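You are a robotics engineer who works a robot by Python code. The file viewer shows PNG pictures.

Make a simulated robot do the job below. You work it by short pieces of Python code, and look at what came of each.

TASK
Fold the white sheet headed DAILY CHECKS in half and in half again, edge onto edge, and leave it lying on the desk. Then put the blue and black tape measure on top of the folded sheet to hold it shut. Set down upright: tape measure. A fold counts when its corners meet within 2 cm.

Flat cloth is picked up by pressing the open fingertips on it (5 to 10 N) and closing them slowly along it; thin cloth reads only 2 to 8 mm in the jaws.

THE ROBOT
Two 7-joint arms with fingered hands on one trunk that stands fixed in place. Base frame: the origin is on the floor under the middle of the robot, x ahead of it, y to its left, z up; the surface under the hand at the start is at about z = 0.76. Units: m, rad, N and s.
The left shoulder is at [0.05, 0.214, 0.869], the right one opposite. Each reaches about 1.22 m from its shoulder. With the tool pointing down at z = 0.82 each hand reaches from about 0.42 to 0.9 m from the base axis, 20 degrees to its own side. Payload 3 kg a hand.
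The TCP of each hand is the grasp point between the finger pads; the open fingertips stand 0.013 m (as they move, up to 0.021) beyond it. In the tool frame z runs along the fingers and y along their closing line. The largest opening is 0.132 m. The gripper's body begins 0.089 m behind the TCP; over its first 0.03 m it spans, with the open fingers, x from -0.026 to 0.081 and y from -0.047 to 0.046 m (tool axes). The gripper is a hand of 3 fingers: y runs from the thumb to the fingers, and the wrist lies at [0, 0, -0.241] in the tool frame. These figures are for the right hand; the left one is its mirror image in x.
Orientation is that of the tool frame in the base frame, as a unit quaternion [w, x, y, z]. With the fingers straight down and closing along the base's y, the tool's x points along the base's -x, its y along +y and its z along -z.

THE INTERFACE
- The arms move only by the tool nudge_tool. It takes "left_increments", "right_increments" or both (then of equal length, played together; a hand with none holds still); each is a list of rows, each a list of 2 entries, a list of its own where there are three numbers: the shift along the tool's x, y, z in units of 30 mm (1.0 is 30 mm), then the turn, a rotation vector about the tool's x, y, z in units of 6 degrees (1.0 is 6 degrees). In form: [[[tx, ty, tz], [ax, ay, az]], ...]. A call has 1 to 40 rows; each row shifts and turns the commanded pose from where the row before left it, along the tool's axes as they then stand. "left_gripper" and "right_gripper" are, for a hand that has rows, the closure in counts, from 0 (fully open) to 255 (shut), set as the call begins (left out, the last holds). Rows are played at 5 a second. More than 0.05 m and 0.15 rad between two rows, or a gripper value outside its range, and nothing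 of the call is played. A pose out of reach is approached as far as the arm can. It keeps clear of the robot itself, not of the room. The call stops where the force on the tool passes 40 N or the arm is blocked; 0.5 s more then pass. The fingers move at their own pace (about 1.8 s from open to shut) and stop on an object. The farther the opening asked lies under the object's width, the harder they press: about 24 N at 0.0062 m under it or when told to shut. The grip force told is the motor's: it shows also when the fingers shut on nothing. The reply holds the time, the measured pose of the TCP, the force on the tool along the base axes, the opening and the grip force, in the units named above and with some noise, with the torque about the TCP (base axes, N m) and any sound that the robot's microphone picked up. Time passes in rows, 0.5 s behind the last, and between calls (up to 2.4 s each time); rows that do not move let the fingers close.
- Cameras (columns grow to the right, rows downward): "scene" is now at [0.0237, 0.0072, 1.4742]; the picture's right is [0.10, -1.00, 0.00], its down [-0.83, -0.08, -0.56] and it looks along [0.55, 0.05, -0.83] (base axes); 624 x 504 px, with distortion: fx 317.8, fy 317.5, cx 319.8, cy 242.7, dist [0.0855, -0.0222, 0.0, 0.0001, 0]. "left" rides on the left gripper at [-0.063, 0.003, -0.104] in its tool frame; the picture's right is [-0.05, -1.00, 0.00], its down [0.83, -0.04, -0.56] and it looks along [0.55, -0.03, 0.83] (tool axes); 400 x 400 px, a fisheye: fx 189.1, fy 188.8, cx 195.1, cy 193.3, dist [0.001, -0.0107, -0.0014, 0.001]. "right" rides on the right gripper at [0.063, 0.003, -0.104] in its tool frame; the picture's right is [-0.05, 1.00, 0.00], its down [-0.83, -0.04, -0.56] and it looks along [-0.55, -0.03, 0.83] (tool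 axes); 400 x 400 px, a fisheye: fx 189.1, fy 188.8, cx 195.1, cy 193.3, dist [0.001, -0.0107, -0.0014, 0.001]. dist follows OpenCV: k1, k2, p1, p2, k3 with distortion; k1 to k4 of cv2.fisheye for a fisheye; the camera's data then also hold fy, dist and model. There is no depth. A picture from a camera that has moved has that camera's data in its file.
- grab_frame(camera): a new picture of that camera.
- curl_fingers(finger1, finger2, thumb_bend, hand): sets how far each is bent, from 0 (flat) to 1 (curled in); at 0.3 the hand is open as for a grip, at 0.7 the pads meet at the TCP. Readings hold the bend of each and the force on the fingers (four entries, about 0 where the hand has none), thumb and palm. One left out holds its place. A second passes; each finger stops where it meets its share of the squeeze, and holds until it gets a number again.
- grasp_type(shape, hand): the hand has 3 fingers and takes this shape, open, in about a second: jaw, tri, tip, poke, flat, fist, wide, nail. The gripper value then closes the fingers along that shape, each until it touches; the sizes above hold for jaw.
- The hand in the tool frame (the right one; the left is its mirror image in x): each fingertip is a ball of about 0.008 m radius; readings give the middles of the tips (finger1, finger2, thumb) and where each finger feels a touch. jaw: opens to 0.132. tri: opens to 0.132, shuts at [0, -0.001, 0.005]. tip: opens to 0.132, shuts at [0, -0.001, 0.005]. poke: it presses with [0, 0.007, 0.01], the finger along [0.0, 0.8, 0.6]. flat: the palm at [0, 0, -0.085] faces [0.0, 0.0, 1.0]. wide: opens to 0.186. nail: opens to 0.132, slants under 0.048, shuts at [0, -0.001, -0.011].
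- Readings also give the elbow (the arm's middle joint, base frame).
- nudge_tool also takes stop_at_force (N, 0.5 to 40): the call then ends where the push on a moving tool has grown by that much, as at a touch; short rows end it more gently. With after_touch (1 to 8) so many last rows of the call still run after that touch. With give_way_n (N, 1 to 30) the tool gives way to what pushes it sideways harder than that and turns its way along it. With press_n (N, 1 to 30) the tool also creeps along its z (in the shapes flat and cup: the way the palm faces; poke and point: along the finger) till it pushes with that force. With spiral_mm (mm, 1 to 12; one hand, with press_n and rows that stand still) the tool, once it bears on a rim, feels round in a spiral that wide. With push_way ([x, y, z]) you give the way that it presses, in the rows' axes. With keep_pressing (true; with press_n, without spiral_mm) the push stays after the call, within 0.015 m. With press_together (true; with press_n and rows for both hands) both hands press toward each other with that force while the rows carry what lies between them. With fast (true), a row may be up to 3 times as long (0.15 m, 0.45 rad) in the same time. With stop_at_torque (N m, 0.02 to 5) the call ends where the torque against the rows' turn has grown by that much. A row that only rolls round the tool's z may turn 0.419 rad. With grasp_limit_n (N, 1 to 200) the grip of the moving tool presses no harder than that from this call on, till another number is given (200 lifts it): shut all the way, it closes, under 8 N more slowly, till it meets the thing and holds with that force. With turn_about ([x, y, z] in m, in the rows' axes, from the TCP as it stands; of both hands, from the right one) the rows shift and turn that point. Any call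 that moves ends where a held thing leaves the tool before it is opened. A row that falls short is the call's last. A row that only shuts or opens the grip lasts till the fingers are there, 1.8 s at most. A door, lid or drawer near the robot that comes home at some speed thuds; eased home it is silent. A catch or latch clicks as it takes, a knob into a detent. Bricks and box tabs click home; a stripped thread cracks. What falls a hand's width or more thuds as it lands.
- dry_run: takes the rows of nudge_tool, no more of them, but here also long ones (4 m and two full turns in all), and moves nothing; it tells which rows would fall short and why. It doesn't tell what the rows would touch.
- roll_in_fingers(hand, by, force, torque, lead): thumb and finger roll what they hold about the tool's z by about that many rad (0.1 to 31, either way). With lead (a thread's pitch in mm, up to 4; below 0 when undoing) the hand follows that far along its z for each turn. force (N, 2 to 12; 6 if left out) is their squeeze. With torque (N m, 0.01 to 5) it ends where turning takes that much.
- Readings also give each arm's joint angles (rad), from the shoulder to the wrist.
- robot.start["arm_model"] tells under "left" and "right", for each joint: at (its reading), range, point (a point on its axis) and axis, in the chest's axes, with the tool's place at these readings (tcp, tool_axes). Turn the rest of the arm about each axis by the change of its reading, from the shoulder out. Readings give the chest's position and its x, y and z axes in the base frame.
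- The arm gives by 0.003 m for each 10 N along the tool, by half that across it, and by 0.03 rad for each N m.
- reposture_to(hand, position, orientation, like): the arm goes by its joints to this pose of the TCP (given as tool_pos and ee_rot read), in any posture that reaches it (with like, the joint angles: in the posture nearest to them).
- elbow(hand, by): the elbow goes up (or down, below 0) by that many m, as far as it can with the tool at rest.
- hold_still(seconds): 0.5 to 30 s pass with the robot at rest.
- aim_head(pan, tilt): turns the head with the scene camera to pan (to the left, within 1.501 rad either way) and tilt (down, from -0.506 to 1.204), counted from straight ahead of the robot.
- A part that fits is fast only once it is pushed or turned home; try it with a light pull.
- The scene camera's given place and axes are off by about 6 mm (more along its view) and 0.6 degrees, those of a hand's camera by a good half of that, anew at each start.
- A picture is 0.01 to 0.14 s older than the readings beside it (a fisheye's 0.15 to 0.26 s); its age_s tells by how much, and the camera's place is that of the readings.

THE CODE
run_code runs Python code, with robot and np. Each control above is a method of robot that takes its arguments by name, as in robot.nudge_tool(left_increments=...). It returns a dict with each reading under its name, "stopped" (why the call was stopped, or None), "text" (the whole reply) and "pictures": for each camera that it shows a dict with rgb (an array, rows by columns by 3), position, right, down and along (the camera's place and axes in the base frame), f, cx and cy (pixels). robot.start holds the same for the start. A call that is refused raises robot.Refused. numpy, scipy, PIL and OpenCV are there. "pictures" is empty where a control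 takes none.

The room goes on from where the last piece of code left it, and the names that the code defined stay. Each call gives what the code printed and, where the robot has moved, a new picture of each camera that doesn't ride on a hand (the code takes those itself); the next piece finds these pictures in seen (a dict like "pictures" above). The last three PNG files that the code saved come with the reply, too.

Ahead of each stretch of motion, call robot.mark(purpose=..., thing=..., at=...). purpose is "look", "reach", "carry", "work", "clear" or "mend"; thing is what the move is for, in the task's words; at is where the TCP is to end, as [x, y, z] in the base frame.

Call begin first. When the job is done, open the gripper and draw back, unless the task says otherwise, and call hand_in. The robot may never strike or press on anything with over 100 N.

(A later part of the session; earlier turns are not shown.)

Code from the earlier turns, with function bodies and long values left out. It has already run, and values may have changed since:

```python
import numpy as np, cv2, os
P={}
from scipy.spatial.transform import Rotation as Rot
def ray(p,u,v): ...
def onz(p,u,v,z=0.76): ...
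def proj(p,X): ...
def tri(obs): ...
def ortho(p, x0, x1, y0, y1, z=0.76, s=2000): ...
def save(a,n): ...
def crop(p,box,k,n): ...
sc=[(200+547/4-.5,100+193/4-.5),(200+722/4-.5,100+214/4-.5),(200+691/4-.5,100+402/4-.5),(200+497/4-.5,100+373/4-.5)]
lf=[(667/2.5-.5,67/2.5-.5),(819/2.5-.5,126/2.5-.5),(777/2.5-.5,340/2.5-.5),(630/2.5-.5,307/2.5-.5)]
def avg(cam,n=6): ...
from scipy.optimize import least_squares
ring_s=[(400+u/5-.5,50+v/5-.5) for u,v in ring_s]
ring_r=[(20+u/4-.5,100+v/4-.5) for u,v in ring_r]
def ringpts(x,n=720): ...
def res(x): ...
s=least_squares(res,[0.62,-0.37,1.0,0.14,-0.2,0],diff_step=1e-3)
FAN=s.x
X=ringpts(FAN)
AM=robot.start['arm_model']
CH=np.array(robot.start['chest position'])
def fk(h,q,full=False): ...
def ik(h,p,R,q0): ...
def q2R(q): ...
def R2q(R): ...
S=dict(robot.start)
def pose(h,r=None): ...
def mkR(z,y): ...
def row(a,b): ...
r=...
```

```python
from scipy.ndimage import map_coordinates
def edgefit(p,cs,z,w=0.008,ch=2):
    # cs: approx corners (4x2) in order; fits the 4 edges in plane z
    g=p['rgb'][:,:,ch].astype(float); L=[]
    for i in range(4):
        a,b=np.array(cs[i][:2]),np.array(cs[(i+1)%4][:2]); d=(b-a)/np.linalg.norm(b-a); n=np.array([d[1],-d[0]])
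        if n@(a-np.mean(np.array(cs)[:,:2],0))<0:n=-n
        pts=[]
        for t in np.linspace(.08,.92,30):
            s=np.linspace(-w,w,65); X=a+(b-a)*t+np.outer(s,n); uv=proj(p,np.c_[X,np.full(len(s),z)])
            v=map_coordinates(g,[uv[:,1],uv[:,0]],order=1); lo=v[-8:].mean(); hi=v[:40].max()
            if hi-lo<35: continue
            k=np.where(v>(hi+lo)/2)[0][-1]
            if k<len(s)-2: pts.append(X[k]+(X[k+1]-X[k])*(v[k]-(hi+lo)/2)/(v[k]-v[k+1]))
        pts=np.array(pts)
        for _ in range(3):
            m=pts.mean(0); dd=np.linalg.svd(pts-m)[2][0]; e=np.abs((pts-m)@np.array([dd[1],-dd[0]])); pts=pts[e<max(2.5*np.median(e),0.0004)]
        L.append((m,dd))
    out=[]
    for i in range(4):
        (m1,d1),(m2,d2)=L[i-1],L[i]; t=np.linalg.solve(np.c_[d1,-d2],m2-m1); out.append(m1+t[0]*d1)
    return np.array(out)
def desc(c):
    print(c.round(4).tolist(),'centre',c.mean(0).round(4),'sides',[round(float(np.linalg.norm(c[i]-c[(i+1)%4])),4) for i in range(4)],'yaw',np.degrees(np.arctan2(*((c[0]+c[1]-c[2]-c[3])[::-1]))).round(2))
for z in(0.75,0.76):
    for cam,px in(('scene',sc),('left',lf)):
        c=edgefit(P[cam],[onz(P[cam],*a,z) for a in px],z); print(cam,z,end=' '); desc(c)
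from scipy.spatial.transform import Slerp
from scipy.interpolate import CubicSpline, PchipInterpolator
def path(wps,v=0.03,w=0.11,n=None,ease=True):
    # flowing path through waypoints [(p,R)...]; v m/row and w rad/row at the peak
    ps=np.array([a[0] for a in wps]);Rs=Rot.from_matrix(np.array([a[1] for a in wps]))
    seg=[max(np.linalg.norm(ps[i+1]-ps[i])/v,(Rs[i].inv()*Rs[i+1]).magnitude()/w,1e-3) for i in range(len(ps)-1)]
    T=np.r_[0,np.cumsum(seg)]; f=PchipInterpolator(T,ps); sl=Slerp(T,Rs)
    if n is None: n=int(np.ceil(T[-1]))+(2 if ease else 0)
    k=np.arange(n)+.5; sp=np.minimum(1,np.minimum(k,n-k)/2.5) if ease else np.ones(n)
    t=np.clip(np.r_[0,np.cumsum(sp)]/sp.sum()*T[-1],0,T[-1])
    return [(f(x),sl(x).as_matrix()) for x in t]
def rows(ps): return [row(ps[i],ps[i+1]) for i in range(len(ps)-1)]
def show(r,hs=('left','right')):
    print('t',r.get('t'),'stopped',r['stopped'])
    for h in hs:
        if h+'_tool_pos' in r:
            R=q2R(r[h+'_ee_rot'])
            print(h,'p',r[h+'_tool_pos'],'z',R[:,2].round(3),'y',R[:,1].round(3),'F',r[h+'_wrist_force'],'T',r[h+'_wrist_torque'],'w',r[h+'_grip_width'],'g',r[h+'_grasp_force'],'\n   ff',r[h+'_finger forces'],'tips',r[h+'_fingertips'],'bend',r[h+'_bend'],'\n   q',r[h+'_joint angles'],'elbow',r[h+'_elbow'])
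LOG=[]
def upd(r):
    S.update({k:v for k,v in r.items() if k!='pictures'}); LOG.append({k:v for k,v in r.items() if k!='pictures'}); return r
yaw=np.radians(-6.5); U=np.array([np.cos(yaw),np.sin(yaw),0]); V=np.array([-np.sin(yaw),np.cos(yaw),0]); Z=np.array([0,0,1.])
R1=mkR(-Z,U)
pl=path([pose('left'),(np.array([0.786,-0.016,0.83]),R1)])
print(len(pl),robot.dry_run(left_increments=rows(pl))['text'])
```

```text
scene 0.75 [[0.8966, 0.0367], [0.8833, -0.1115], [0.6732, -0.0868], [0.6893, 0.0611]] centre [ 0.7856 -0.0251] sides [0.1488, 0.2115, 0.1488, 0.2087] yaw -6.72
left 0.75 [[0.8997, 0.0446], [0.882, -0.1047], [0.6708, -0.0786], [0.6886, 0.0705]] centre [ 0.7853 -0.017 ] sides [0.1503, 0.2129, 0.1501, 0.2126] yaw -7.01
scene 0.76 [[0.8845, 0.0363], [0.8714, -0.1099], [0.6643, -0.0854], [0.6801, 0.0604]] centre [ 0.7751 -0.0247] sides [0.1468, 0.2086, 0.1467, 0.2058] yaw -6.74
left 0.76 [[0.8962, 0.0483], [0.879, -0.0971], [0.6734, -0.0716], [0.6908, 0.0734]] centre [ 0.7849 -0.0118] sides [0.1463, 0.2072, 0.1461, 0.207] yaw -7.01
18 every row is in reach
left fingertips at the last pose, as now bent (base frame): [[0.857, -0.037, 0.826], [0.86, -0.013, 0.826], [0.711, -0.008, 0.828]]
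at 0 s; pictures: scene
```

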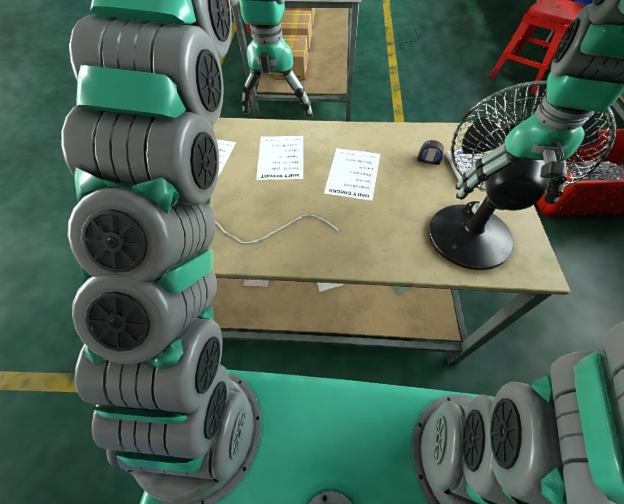

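```python
yaw=np.radians(-6.9); U=np.array([np.cos(yaw),np.sin(yaw),0]); V=np.array([-np.sin(yaw),np.cos(yaw),0])
R1=mkR(-Z,U); C=np.array([0.785,-0.016,0.755])
CMD={h:pose(h) for h in('left','right')}
def go(L=None,Rr=None,**kw):
    a={}
    if L is not None:a['left_increments']=rows(L)
    if Rr is not None:a['right_increments']=rows(Rr)
    if L is not None and Rr is not None:
        n=max(len(a['left_increments']),len(a['right_increments']))
        for k in a:a[k]+= [[[0,0,0],[0,0,0]]]*(n-len(a[k]))
    r=upd(robot.nudge_tool(**a,**kw))
    for h,pp in(('left',L),('right',Rr)):
        if pp is not None: CMD[h]=pp[-1] if (r['stopped'] is None and 'press_n' not in kw) else pose(h)
    return r
robot.mark(purpose='reach',thing='white sheet headed DAILY CHECKS',at=[0.785,-0.016,0.776])
r=go(L=path([CMD['left'],(C+Z*0.055,R1)]),left_gripper=120); show(r); print(r['text'])
pL=avg('left',3); crop(pL,(0,0,400,400),3,'l.png')
save(ortho(pL,0.62,0.95,-0.18,0.15,z=0.755,s=3000),'o1.png')
```

```text
t 3.9 stopped None
left p [0.7841, -0.0158, 0.8111] z [-0.001  0.001 -1.   ] y [ 0.993 -0.12  -0.001] F [-0.5, -0.5, 0.0] T [0.0, 0.0, -0.02] w 0.0686 g 0.1 
   ff [0.1, 0.1, 0.0, 0.0, 0.1, 0.0] tips [[-0.0119, 0.0412, 0.0052], [0.012, 0.0421, 0.0045], [-0.0011, -0.0442, 0.0042]] bend [0.49, 0.49, 0.49] 
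   q [-0.082, 0.428, -0.15, 0.077, 0.084, 0.513, 0.248] elbow [0.5586, 0.0695, 1.1617]
right p [0.4552, -0.278, 1.0374] z [ 0.     0.002 -1.   ] y [0.08  0.997 0.002] F [-0.5, -0.5, -0.9] T [0.02, 0.0, -0.02] w 0.1319 g 0.1 
   ff [0.0, 0.0, 0.0, 0.0, 0.0, 0.0] tips [[0.0126, 0.074, 0.0053], [-0.0124, 0.074, 0.0057], [0.0003, -0.0756, 0.0042]] bend [0.3, 0.3, 0.3] 
   q [0.223, 0.017, -0.077, 0.466, 0.164, 0.41, -1.759] elbow [0.2459, -0.2175, 1.4484]
t: 3.9
left_tool_pos: [0.7841, -0.0158, 0.8111]
left_ee_rot: [-0.001, 0.748, 0.663, 0.0]
left_wrist_force: [-0.5, -0.5, 0.0]
left_wrist_torque: [0.0, 0.0, -0.02]
left_grip_width: 0.0686
left_grasp_force: 0.1
left_shape: jaw
left_bend: [0.49, 0.49, 0.49]
left_finger forces: [0.1, 0.1, 0.0, 0.0, 0.1, 0.0]
left_fingertips: [[-0.0119, 0.0412, 0.0052], [0.012, 0.0421, 0.0045], [-0.0011, -0.0442, 0.0042]]
left_joint angles: [-0.082, 0.428, -0.15, 0.077, 0.084, 0.513, 0.248]
left_elbow: [0.5586, 0.0695, 1.1617]
right_tool_pos: [0.4552, -0.278, 1.0374]
right_ee_rot: [0.0, 0.04, 0.999, 0.001]
right_wrist_force: [-0.5, -0.5, -0.9]
right_wrist_torque: [0.02, 0.0, -0.02]
right_grip_width: 0.1319
right_grasp_force: 0.1
right_shape: jaw
right_bend: [0.3, 0.3, 0.3]
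right_finger forces: [0.0, 0.0, 0.0, 0.0, 0.0, 0.0]
right_fingertips: [[0.0126, 0.074, 0.0053], [-0.0124, 0.074, 0.0057], [0.0003, -0.0756, 0.0042]]
right_joint angles: [0.223, 0.017, -0.077, 0.466, 0.164, 0.41, -1.759]
right_elbow: [0.2459, -0.2175, 1.4484]
left joints allow a turn about the tool's z of: [3.316, -2.967]
chest position: [-0.0008, -0.0004, 0.954]
chest axes: [[1.0, 0.0, 0.0], [0.0, 1.0, 0.0], [0.0, 0.0, 1.0]]
head pan, tilt: [0.096, 0.981]
at 4 s; pictures: scene, l.png, o1.png
```

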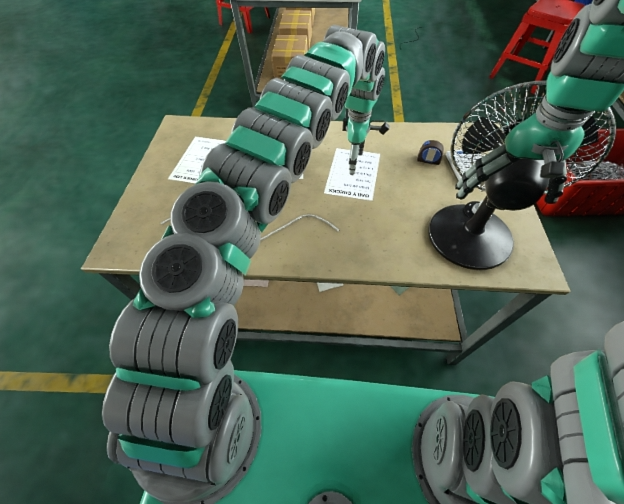

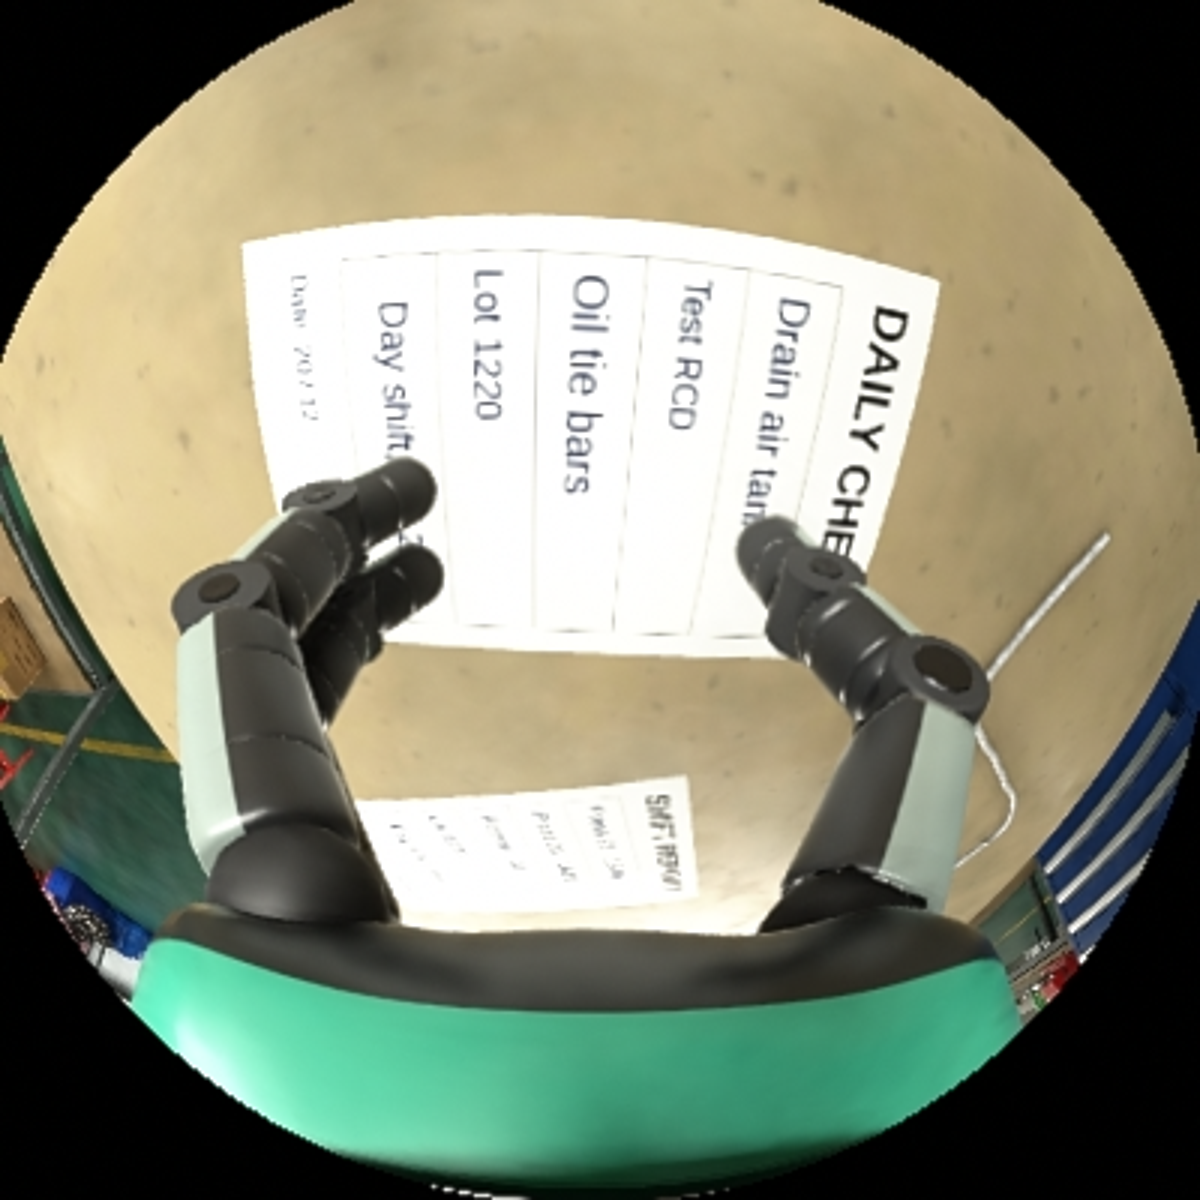

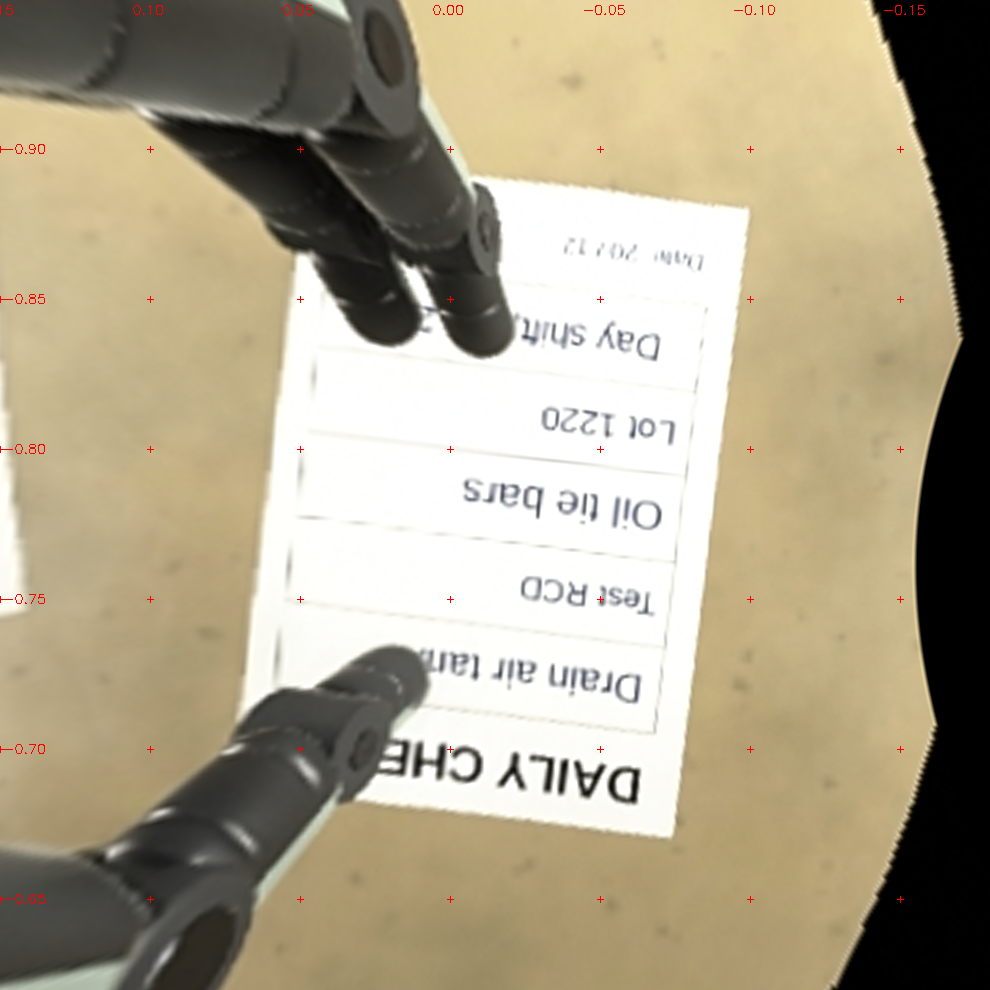

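```python
def tips(h,r=None):
    r=r or S;p,R=pose(h,r);return p+np.array(r[h+'_fingertips'])@R.T
print(proj(pL,tips('left'))*3+1)
for uv in [(243,243),(940,283)]: print(onz(pL,uv[0]/3-.5,uv[1]/3-.5,0.755))
robot.mark(purpose='reach',thing='white sheet headed DAILY CHECKS',at=[0.785,-0.014,0.767])
C=np.array([0.7853,-0.014,0.755])
pp=path([CMD['left'],(C+Z*0.024,R1)],n=3,ease=False)+path([(C+Z*0.024,R1),(C+Z*0.002,R1)],n=11,ease=False)[1:]
r=go(L=pp,stop_at_force=4); show(r,['left']); print(tips('left')); print(r['text'][:200])
```

```text
[[396.09003294 487.38655421]
 [403.21072686 579.93882608]
 [773.83518185 549.77731832]]
[ 0.88010538 -0.09965027  0.755     ]
[ 0.67091409 -0.07347681  0.755     ]
t 6.7 stopped stopped in row 8 (left hand): the force on the tool changed by as much as was asked; the commanded pose now lies on the row's line, as far along as the tool got
left p [0.784, -0.0143, 0.7741] z [ 0.003 -0.    -1.   ] y [ 0.993 -0.12   0.003] F [0.2, 0.2, 1.6] T [-0.01, -0.11, 0.03] w 0.0699 g 0.1 
   ff [0.0, 0.1, 0.1, 0.0, 0.0, 0.1] tips [[-0.0119, 0.0438, 0.0067], [0.0114, 0.0432, 0.0066], [-0.0011, -0.0442, 0.0042]] bend [0.49, 0.49, 0.49] 
   q [-0.08, 0.438, -0.154, 0.091, 0.077, 0.483, 0.248] elbow [0.5617, 0.0731, 1.142]
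[[ 0.82607345 -0.0313731   0.76752172]
 [ 0.82827459 -0.00816955  0.76762399]
 [ 0.73999963 -0.01008672  0.76977498]]
t: 6.7
left_tool_pos: [0.784, -0.0143, 0.7741]
left_ee_rot: [0.001, 0.748, 0.663, 0.001]
left_wrist_force: [0.2, 0.2, 1.6]
left_wrist_torque: [-0.01, -0.11, 0.03]
left_grip_width: 0.0699
left_grasp_fo
at 7 s; pictures: scene
```

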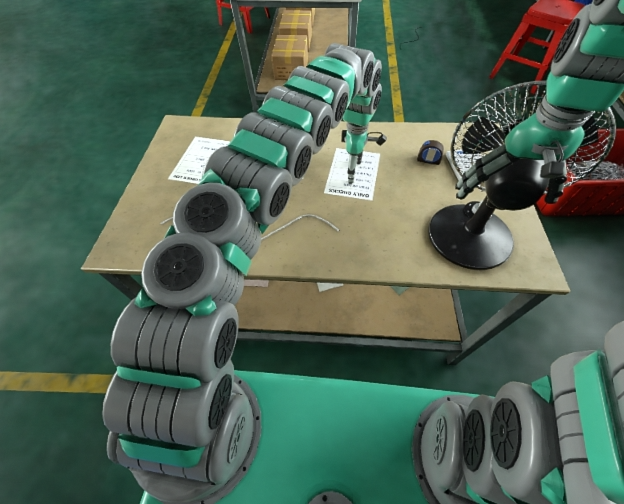

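```python
pA=avg('left',2)
robot.mark(purpose='work',thing='white sheet headed DAILY CHECKS',at=[0.785,-0.014,0.770])
still=lambda h,n:[CMD[h]]*(n+1)
r=go(L=still('left',5),press_n=8); show(r,['left']); print(tips('left')); print(r['text'][:900])
pL=avg('left',2)
save(np.hstack([cv2.resize(a['rgb'][90:290,60:340],None,fx=3,fy=3,interpolation=cv2.INTER_CUBIC) for a in(pA,pL)]),'l.png')
```

```text
t 8.2 stopped None
left p [0.7865, -0.0147, 0.7735] z [ 0.008 -0.003 -1.   ] y [ 0.993 -0.12   0.009] F [-0.7, -0.3, 9.1] T [-0.06, -0.29, -0.02] w 0.0691 g 0.1 
   ff [0.1, 0.1, 0.1, 0.0, 0.1, 0.0] tips [[-0.0127, 0.0416, 0.0055], [0.0118, 0.0439, 0.0052], [-0.0011, -0.0442, 0.0042]] bend [0.49, 0.49, 0.49] 
   q [-0.079, 0.435, -0.154, 0.096, 0.079, 0.476, 0.246] elbow [0.5609, 0.0718, 1.1459]
[[ 0.82631863 -0.03231978  0.76838919]
 [ 0.83154079 -0.00827212  0.76865237]
 [ 0.74252404 -0.01050064  0.76892066]]
t: 8.2
left_tool_pos: [0.7865, -0.0147, 0.7735]
left_ee_rot: [0.004, 0.748, 0.663, 0.002]
left_wrist_force: [-0.7, -0.3, 9.1]
left_mean force: [-0.41, 0.43, 6.38]
left_wrist_torque: [-0.06, -0.29, -0.02]
left_grip_width: 0.0691
left_grasp_force: 0.1
left_shape: jaw
left_bend: [0.49, 0.49, 0.49]
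left_finger forces: [0.1, 0.1, 0.1, 0.0, 0.1, 0.0]
left_fingertips: [[-0.0127, 0.0416, 0.0055], [0.0118, 0.0439, 0.0052], [-0.0011, -0.0442, 0.0042]]
left_joint angles: [-0.079, 0.435, -0.154, 0.096, 0.079, 0.476, 0.246]
left_elbow: [0.5609, 0.0718, 1.1459]
right_tool_pos: [0.4551, -0.2781, 1.0374]
right_ee_rot: [0.0, 0.04, 0.999, 0.001]
right_wrist_force: [-0.4, 0.1, 0.6]
right_mean force: [0.0, 0.08, 0.05]
right_wrist_torque: [-0.02, 0.0, -0.01]
right_grip_width: 0.1319
right_grasp_force: 0.1
right_shape: jaw
right_bend: [0.3, 0.3, 0.3]
right_finger forces: [0.1, 0.0, 0.0, 0.0, 0.0, 0.0]
right_f
at 8 s; pictures: scene, l.png
```

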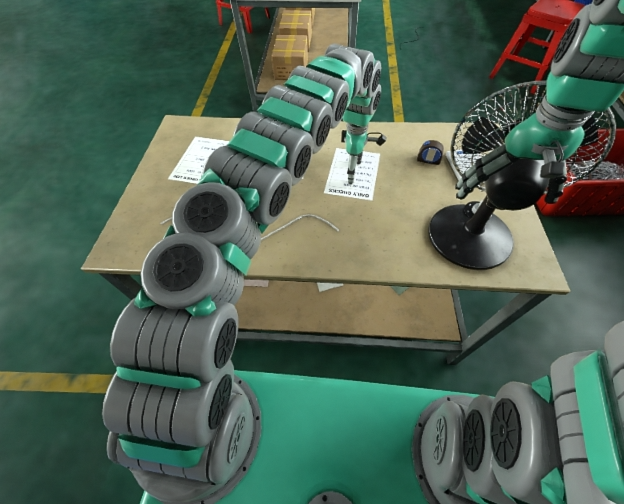

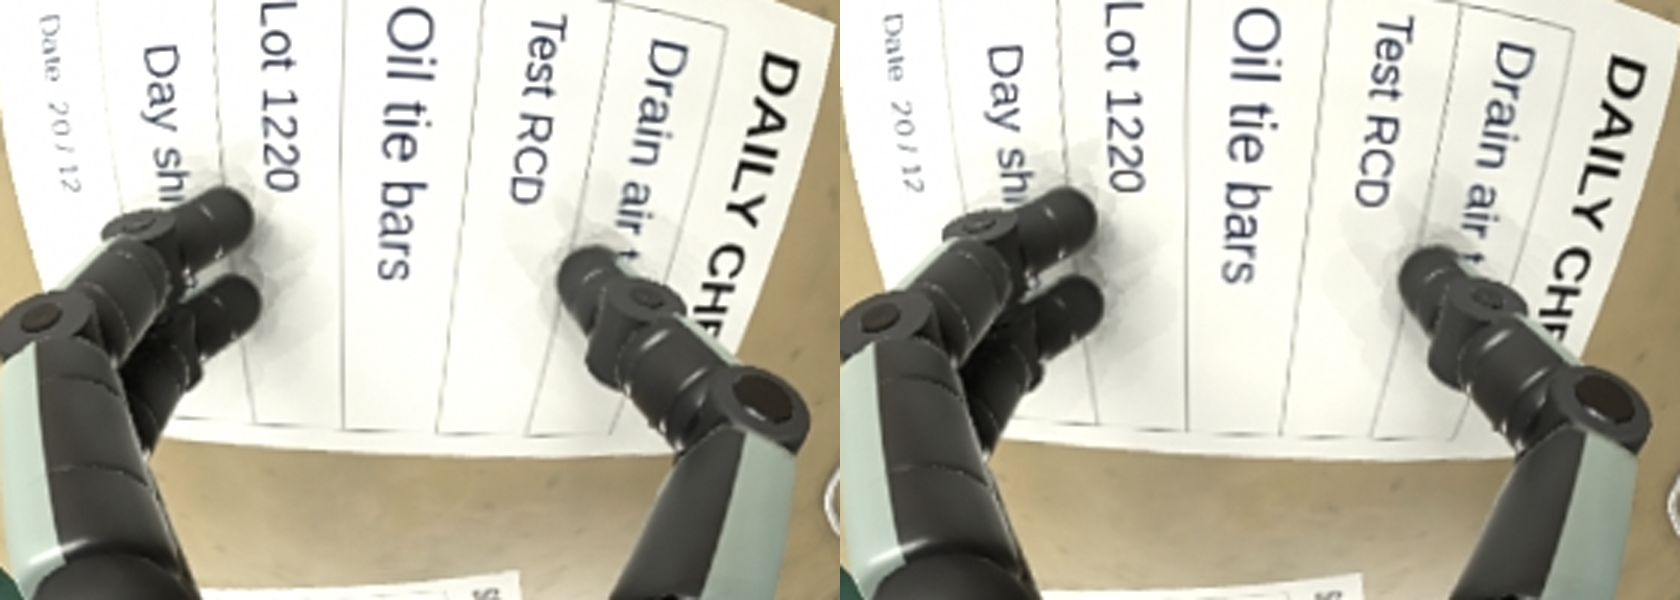

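```python
def raw(h,rs,**kw):
    r=upd(robot.nudge_tool(**{h+'_increments':rs},**kw)); CMD[h]=pose(h); return r
Z0=[[0,0,0],[0,0,0]]
r=raw('left',[[[0,0,0],[-0.11,0,0]],Z0,Z0],press_n=8); show(r,['left'])
r=raw('left',[Z0]*5,press_n=8,left_gripper=175,grasp_limit_n=7.5); show(r,['left'])
pL=avg('left',2); crop(pL,(0,0,400,400),3,'l.png')
ps=avg('scene',3); crop(ps,(300,120,410,220),9,'s.png')
```

```text
t 9.3 stopped None
left p [0.7863, -0.0147, 0.7737] z [ 0.008 -0.003 -1.   ] y [ 0.993 -0.119  0.009] F [-0.3, 0.7, 7.3] T [-0.03, 0.0, -0.02] w 0.0705 g 0.1 
   ff [1.4, 0.0, 0.1, 0.1, 0.2, 0.1] tips [[-0.0129, 0.0439, 0.0048], [0.0118, 0.0439, 0.0052], [-0.0011, -0.0442, 0.0042]] bend [0.48, 0.49, 0.49] 
   q [-0.08, 0.435, -0.154, 0.096, 0.079, 0.478, 0.248] elbow [0.5609, 0.0718, 1.1459]
t 10.8 stopped None
left p [0.7867, -0.0148, 0.773] z [ 0.012 -0.005 -1.   ] y [ 0.993 -0.119  0.013] F [-0.1, 0.4, 6.2] T [0.06, 0.07, -0.01] w 0.0348 g 1.8 
   ff [0.0, 0.0, 0.1, 0.0, 1.2, 0.1] tips [[-0.0124, 0.0242, 0.0041], [0.0123, 0.0222, 0.0041], [0.0, -0.0233, 0.0033]] bend [0.61, 0.61, 0.6] 
   q [-0.079, 0.435, -0.154, 0.098, 0.08, 0.475, 0.246] elbow [0.5609, 0.0718, 1.1459]
at 11 s; pictures: scene, l.png, s.png
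```

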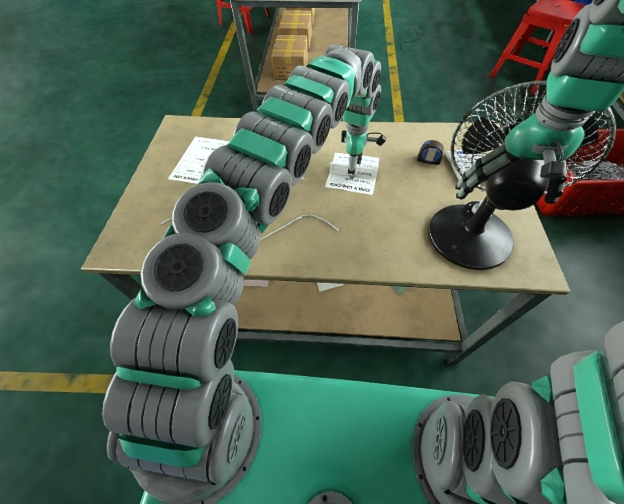

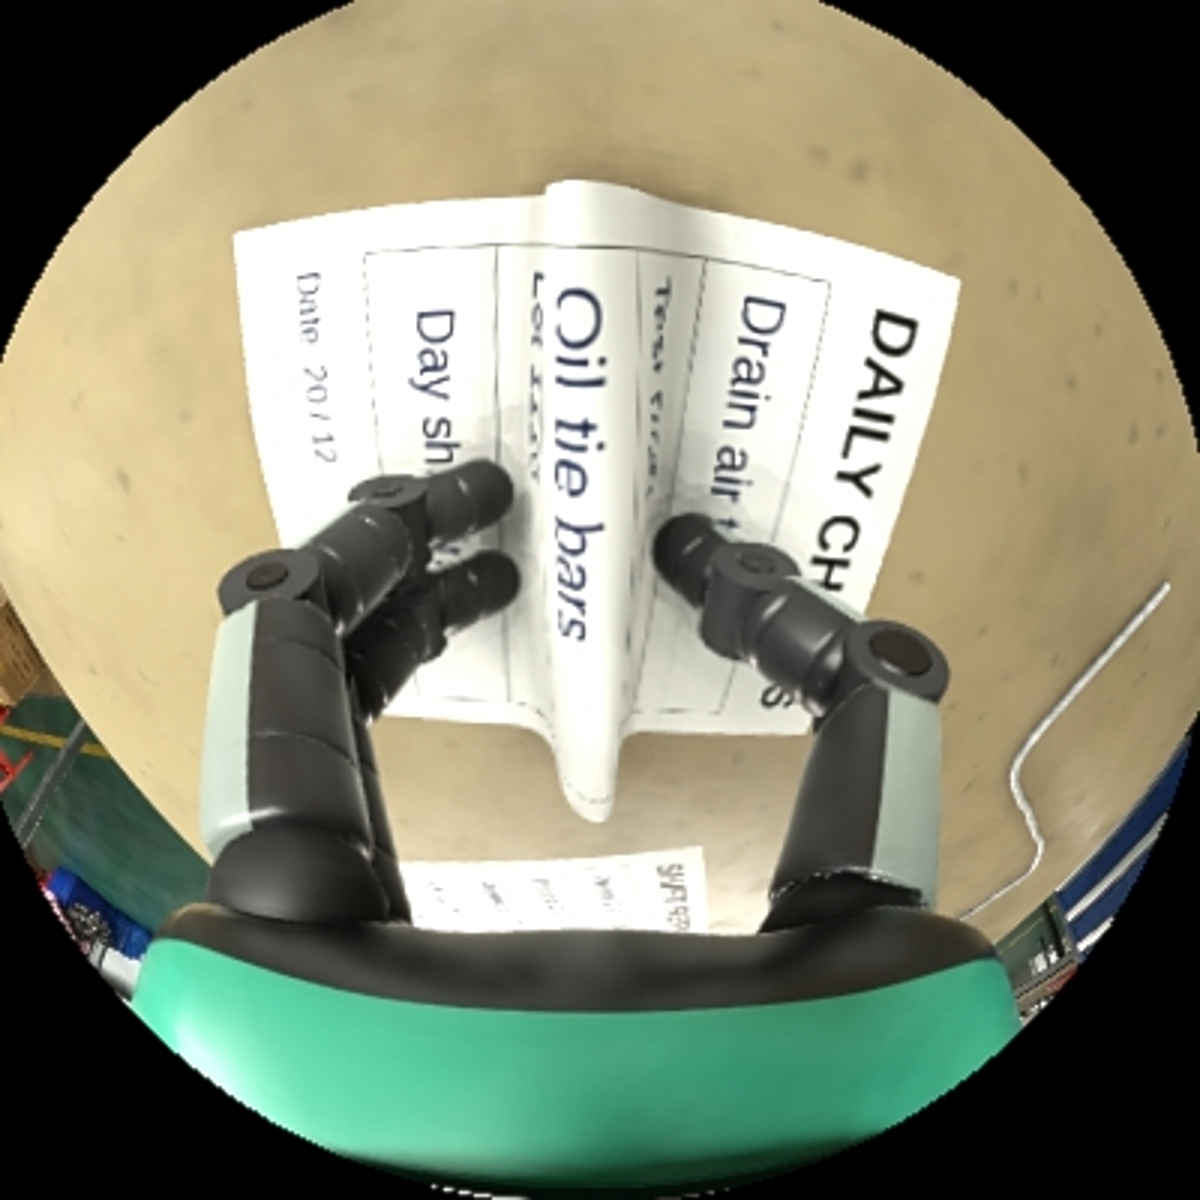

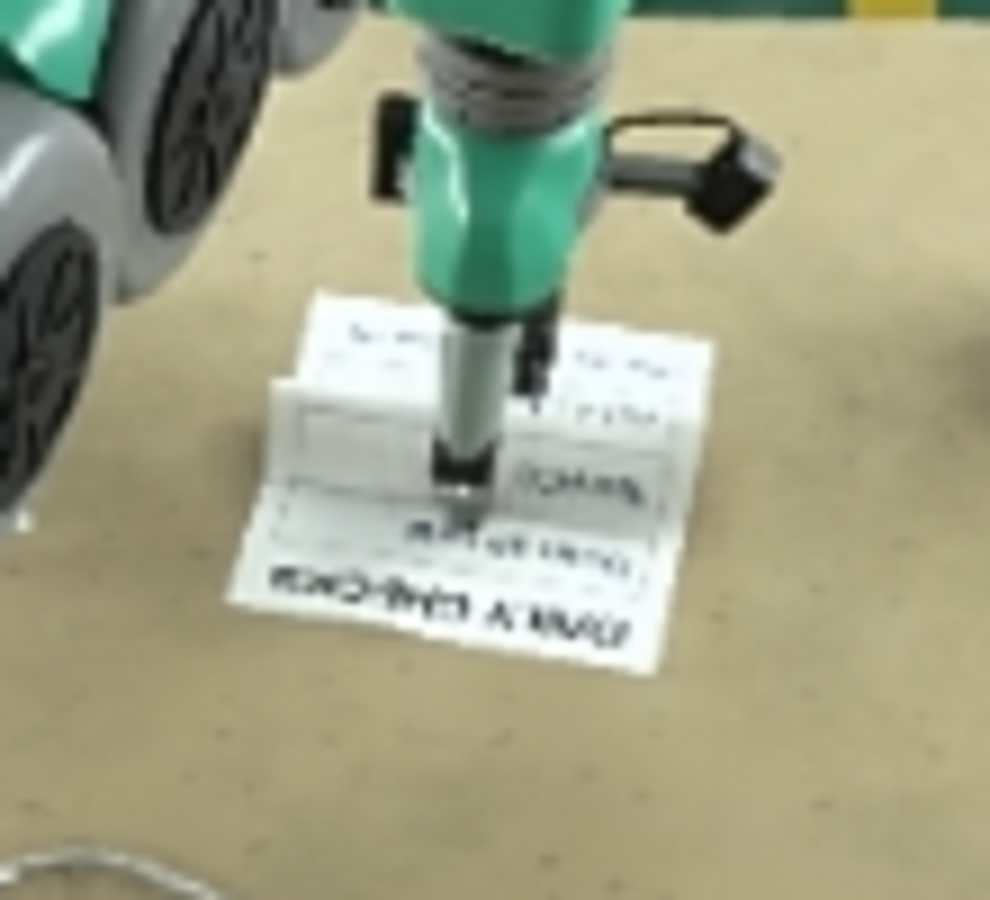

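```python
r=raw('left',[Z0]*6,press_n=7,left_gripper=255,grasp_limit_n=7.5); show(r,['left'])
def look(cam='left',box=(300,120,410,220),k=9):
    global pL,ps,pR
    if 'left' in cam: pL=avg('left',2); crop(pL,(0,0,400,400),3,'l.png')
    if 'right' in cam: pR=avg('right',3); crop(pR,(0,0,400,400),3,'r.png')
    ps=avg('scene',3); crop(ps,box,k,'s.png')
look()
```

```text
t 12.6 stopped None
left p [0.7864, -0.0149, 0.7722] z [ 0.012 -0.005 -1.   ] y [ 0.993 -0.119  0.013] F [-0.1, -0.9, 6.3] T [-0.04, 0.02, 0.01] w 0.0144 g 8.0 
   ff [0.1, 0.0, 0.1, 0.1, 0.8, 0.0] tips [[-0.0117, 0.0114, 0.0022], [0.0124, 0.0106, 0.0026], [-0.0007, -0.0101, 0.0008]] bend [0.69, 0.7, 0.67] 
   q [-0.079, 0.436, -0.154, 0.098, 0.08, 0.475, 0.246] elbow [0.5613, 0.0707, 1.1444]
at 13 s; pictures: scene, l.png, s.png
```

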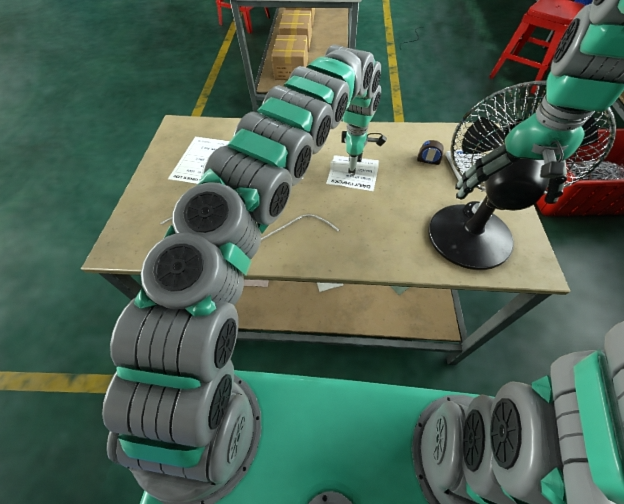

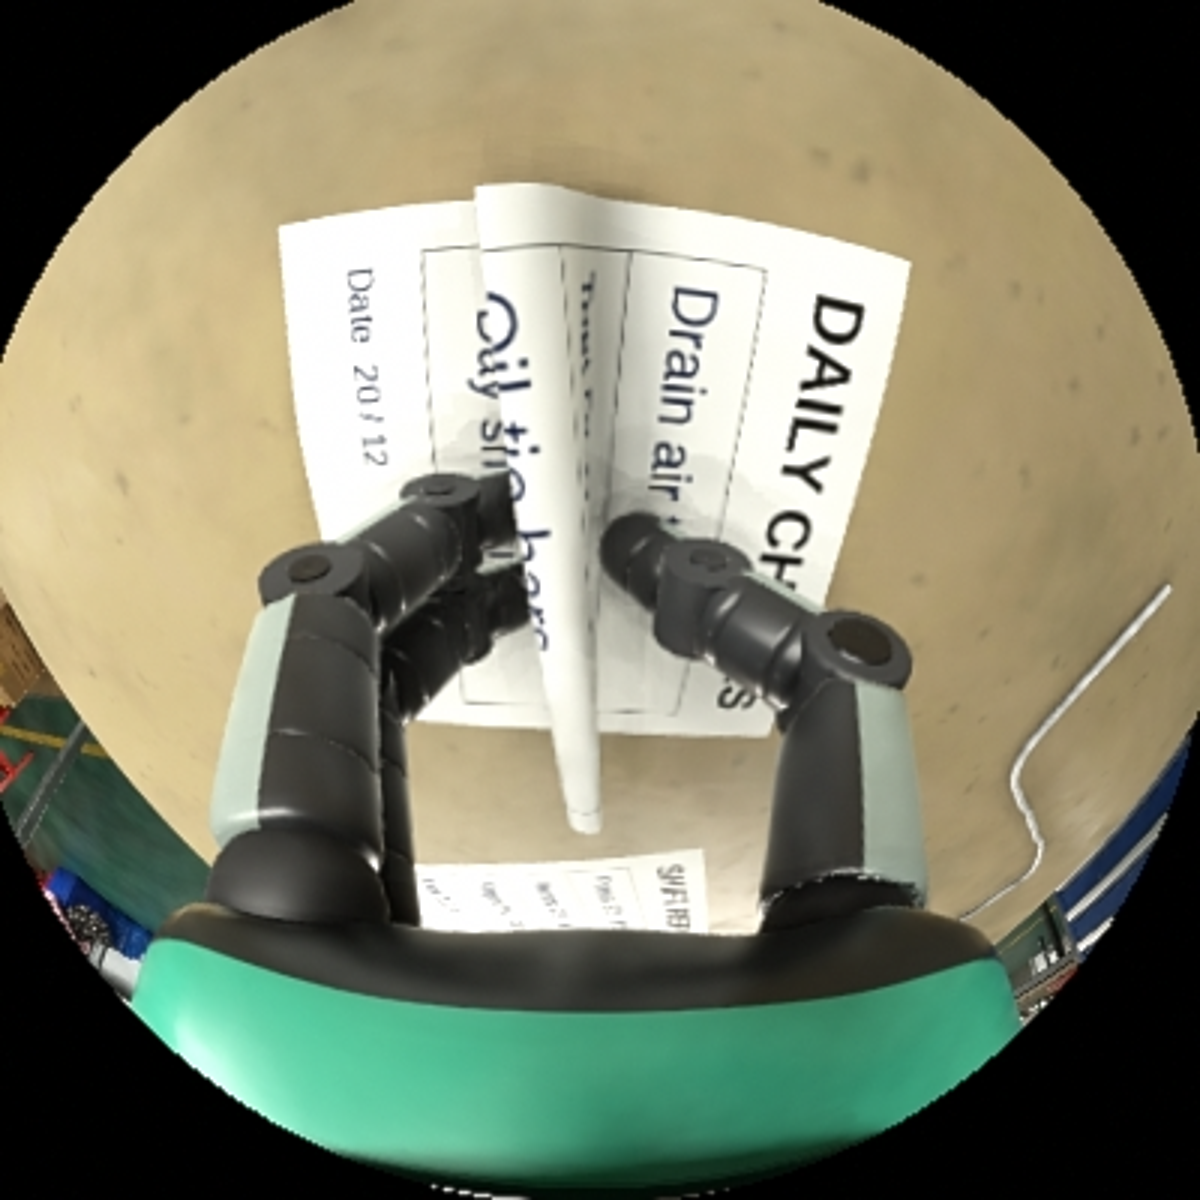

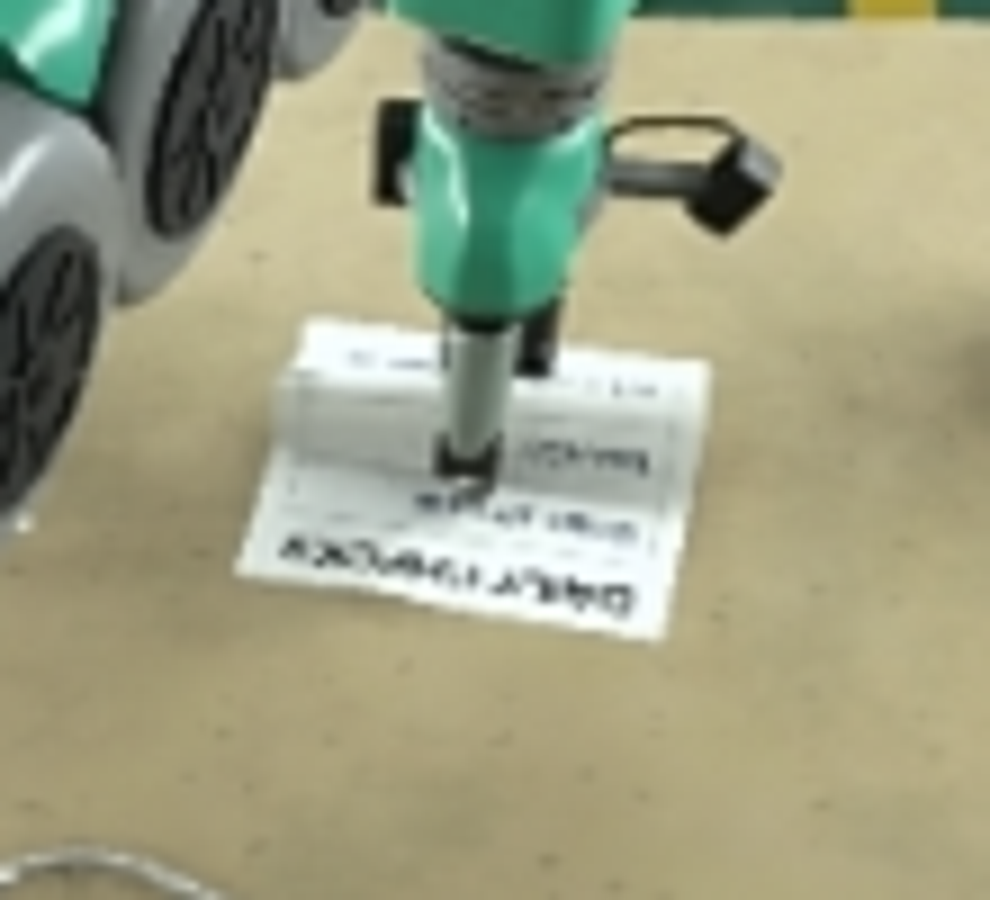

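```python
robot.mark(purpose='work',thing='white sheet headed DAILY CHECKS',at=[0.785,-0.015,0.86])
p0,R0=CMD['left']
pp=[(p0+Z*d,R0) for d in np.cumsum([0,.002,.003,.005,.008,.012,.015,.015,.013,.010,.005])]
r=go(L=pp); show(r,['left']); look()
```

```text
t 14.9 stopped None
left p [0.784, -0.0152, 0.8572] z [ 0.006  0.002 -1.   ] y [ 0.993 -0.121  0.005] F [-0.3, 0.1, -0.4] T [0.0, -0.02, 0.02] w 0.0044 g 7.9 
   ff [0.0, 0.1, 0.0, 0.0, 0.0, 0.0] tips [[-0.0118, 0.0073, 0.0035], [0.0125, 0.0059, 0.0043], [0.0002, -0.0067, 0.001]] bend [0.71, 0.71, 0.71] 
   q [-0.091, 0.415, -0.141, 0.061, 0.086, 0.545, 0.246] elbow [0.5523, 0.0707, 1.1873]
at 15 s; pictures: scene, l.png, s.png
```

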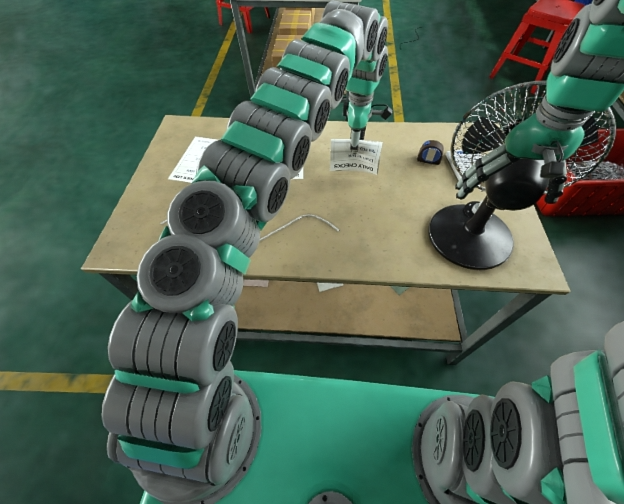

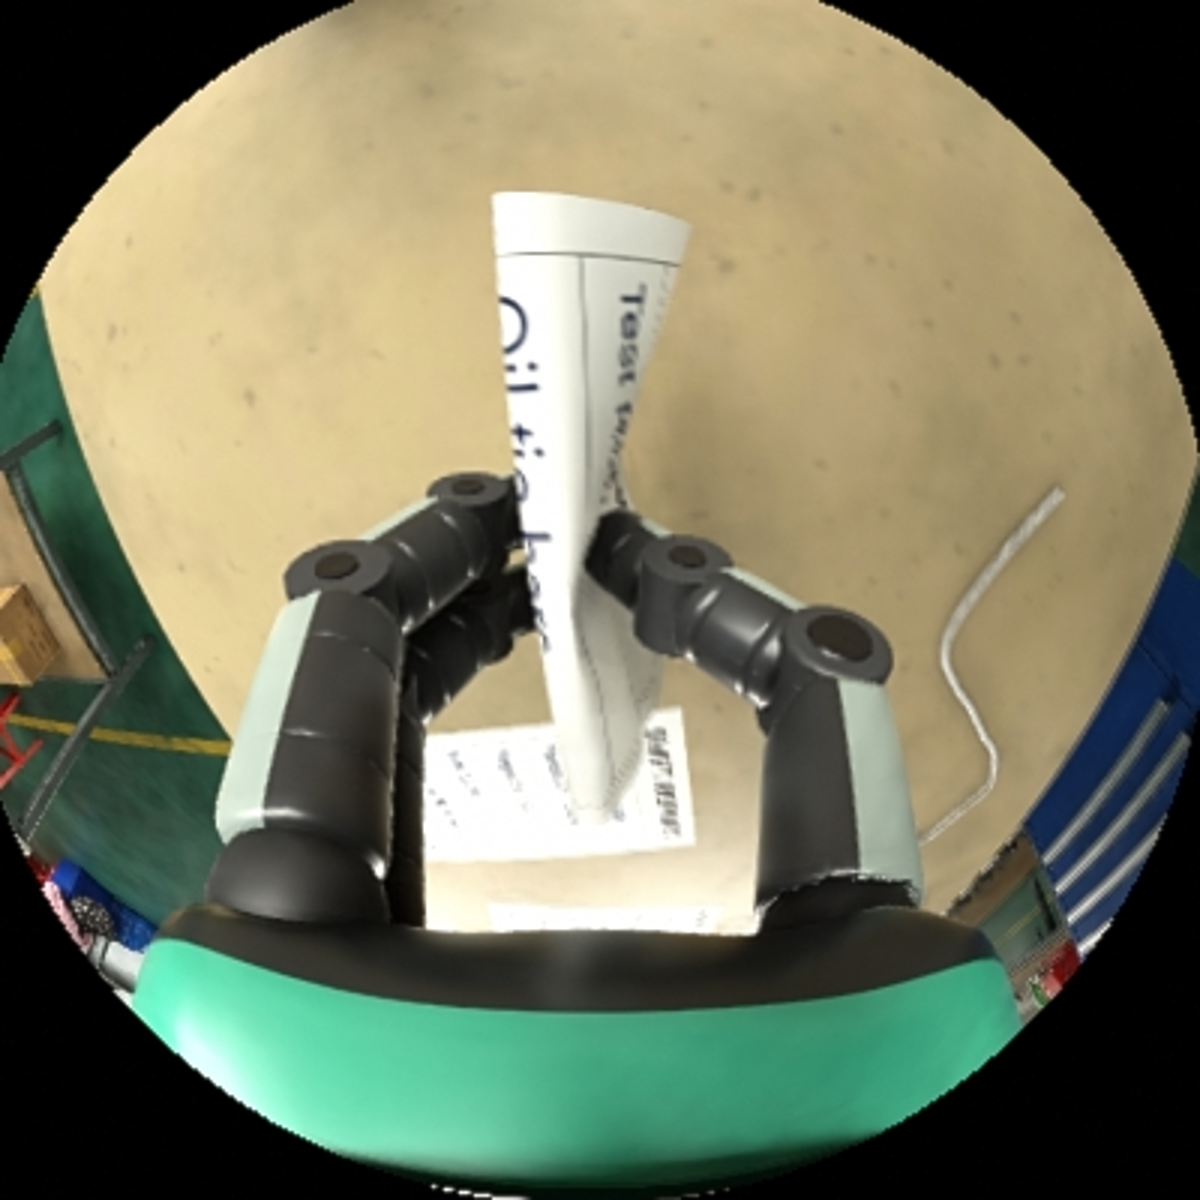

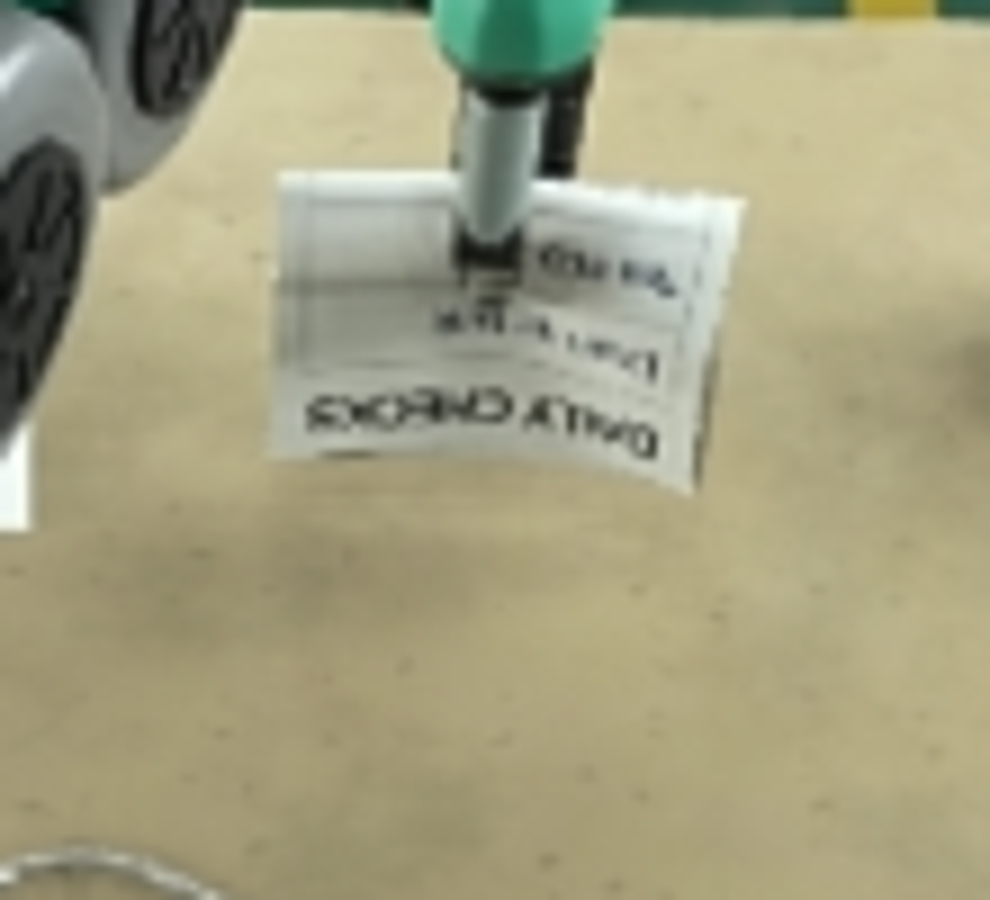

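```python
def toolpt(p,h,u,v,x):
    P_,R_=pose(h); o=R_.T@(np.array(p['position'])-P_); d=R_.T@ray(p,u,v); return o+d*(x-o[0])/d[0]
for nm,uv in dict(pip=(840,637),pip_out=(892,660),dip=(685,553),dip_out=(730,562),base=(920,890)).items():
    print(nm,toolpt(pL,'left',uv[0]/3-.5,uv[1]/3-.5,-0.011).round(4))
DZ=0.760
def axes(deg):
    a=np.radians(deg); return np.array([np.cos(a),np.sin(a),0]),np.array([-np.sin(a),np.cos(a),0])
def tilt(Ud,deg):
    a=np.radians(deg); return mkR(Ud*np.sin(a)-Z*np.cos(a),Ud*np.cos(a)+Z*np.sin(a))
U1,V1=axes(-15)
Lend=(np.array([0.735,-0.012,DZ+0.030]),tilt(U1,58))
Lp=path([CMD['left'],(np.array([0.765,-0.014,0.832]),tilt(axes(-13)[0],42)),Lend],v=0.02,w=0.09)
print(len(Lp),robot.dry_run(left_increments=rows(Lp))['text'])
pin=Lend[0]+U1*0.045; pin[2]=DZ+0.013
def Rv(deg): return mkR(-Z,axes(deg)[0])   # upright, tool y along this heading
Rp=path([CMD['right'],(np.array([0.42,-0.265,1.09]),Rv(84)),(np.array([0.47,-0.15,1.10]),Rv(45)),(np.array([0.64,-0.085,1.03]),Rv(-35)),(pin+Z*0.13+np.array([0,-0.01,0]),Rv(-100)),(pin+Z*0.07,Rv(-105))],v=0.04,w=0.14)
print(len(Rp),robot.dry_run(right_increments=rows(Rp))['text'])
```

```text
pip [-0.011  -0.0389 -0.0394]
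pip_out [-0.011  -0.0463 -0.045 ]
dip [-0.011  -0.0169 -0.0161]
dip_out [-0.011  -0.0249 -0.0185]
base [-0.011  -0.0343 -0.0831]
15 every row is in reach
left fingertips at the last pose, as now bent (base frame): [[0.737, -0.024, 0.791], [0.743, -0.001, 0.79], [0.731, -0.01, 0.78]]
30 right hand would fall short: row 18, 19, 20, 21, 22, 23, 24, 25 (row 18: the arm would meet the other arm; short by 0.021 m and 0.14 rad; no clear posture reaches the last pose from here; it does with the tool turned by [0.506, -0.14, 0.0] rad about the base axes)
right fingertips at the last pose, as now bent (base frame): [[0.771, -0.098, 0.838], [0.747, -0.092, 0.838], [0.797, 0.049, 0.838]]
at 15 s; pictures: scene
```

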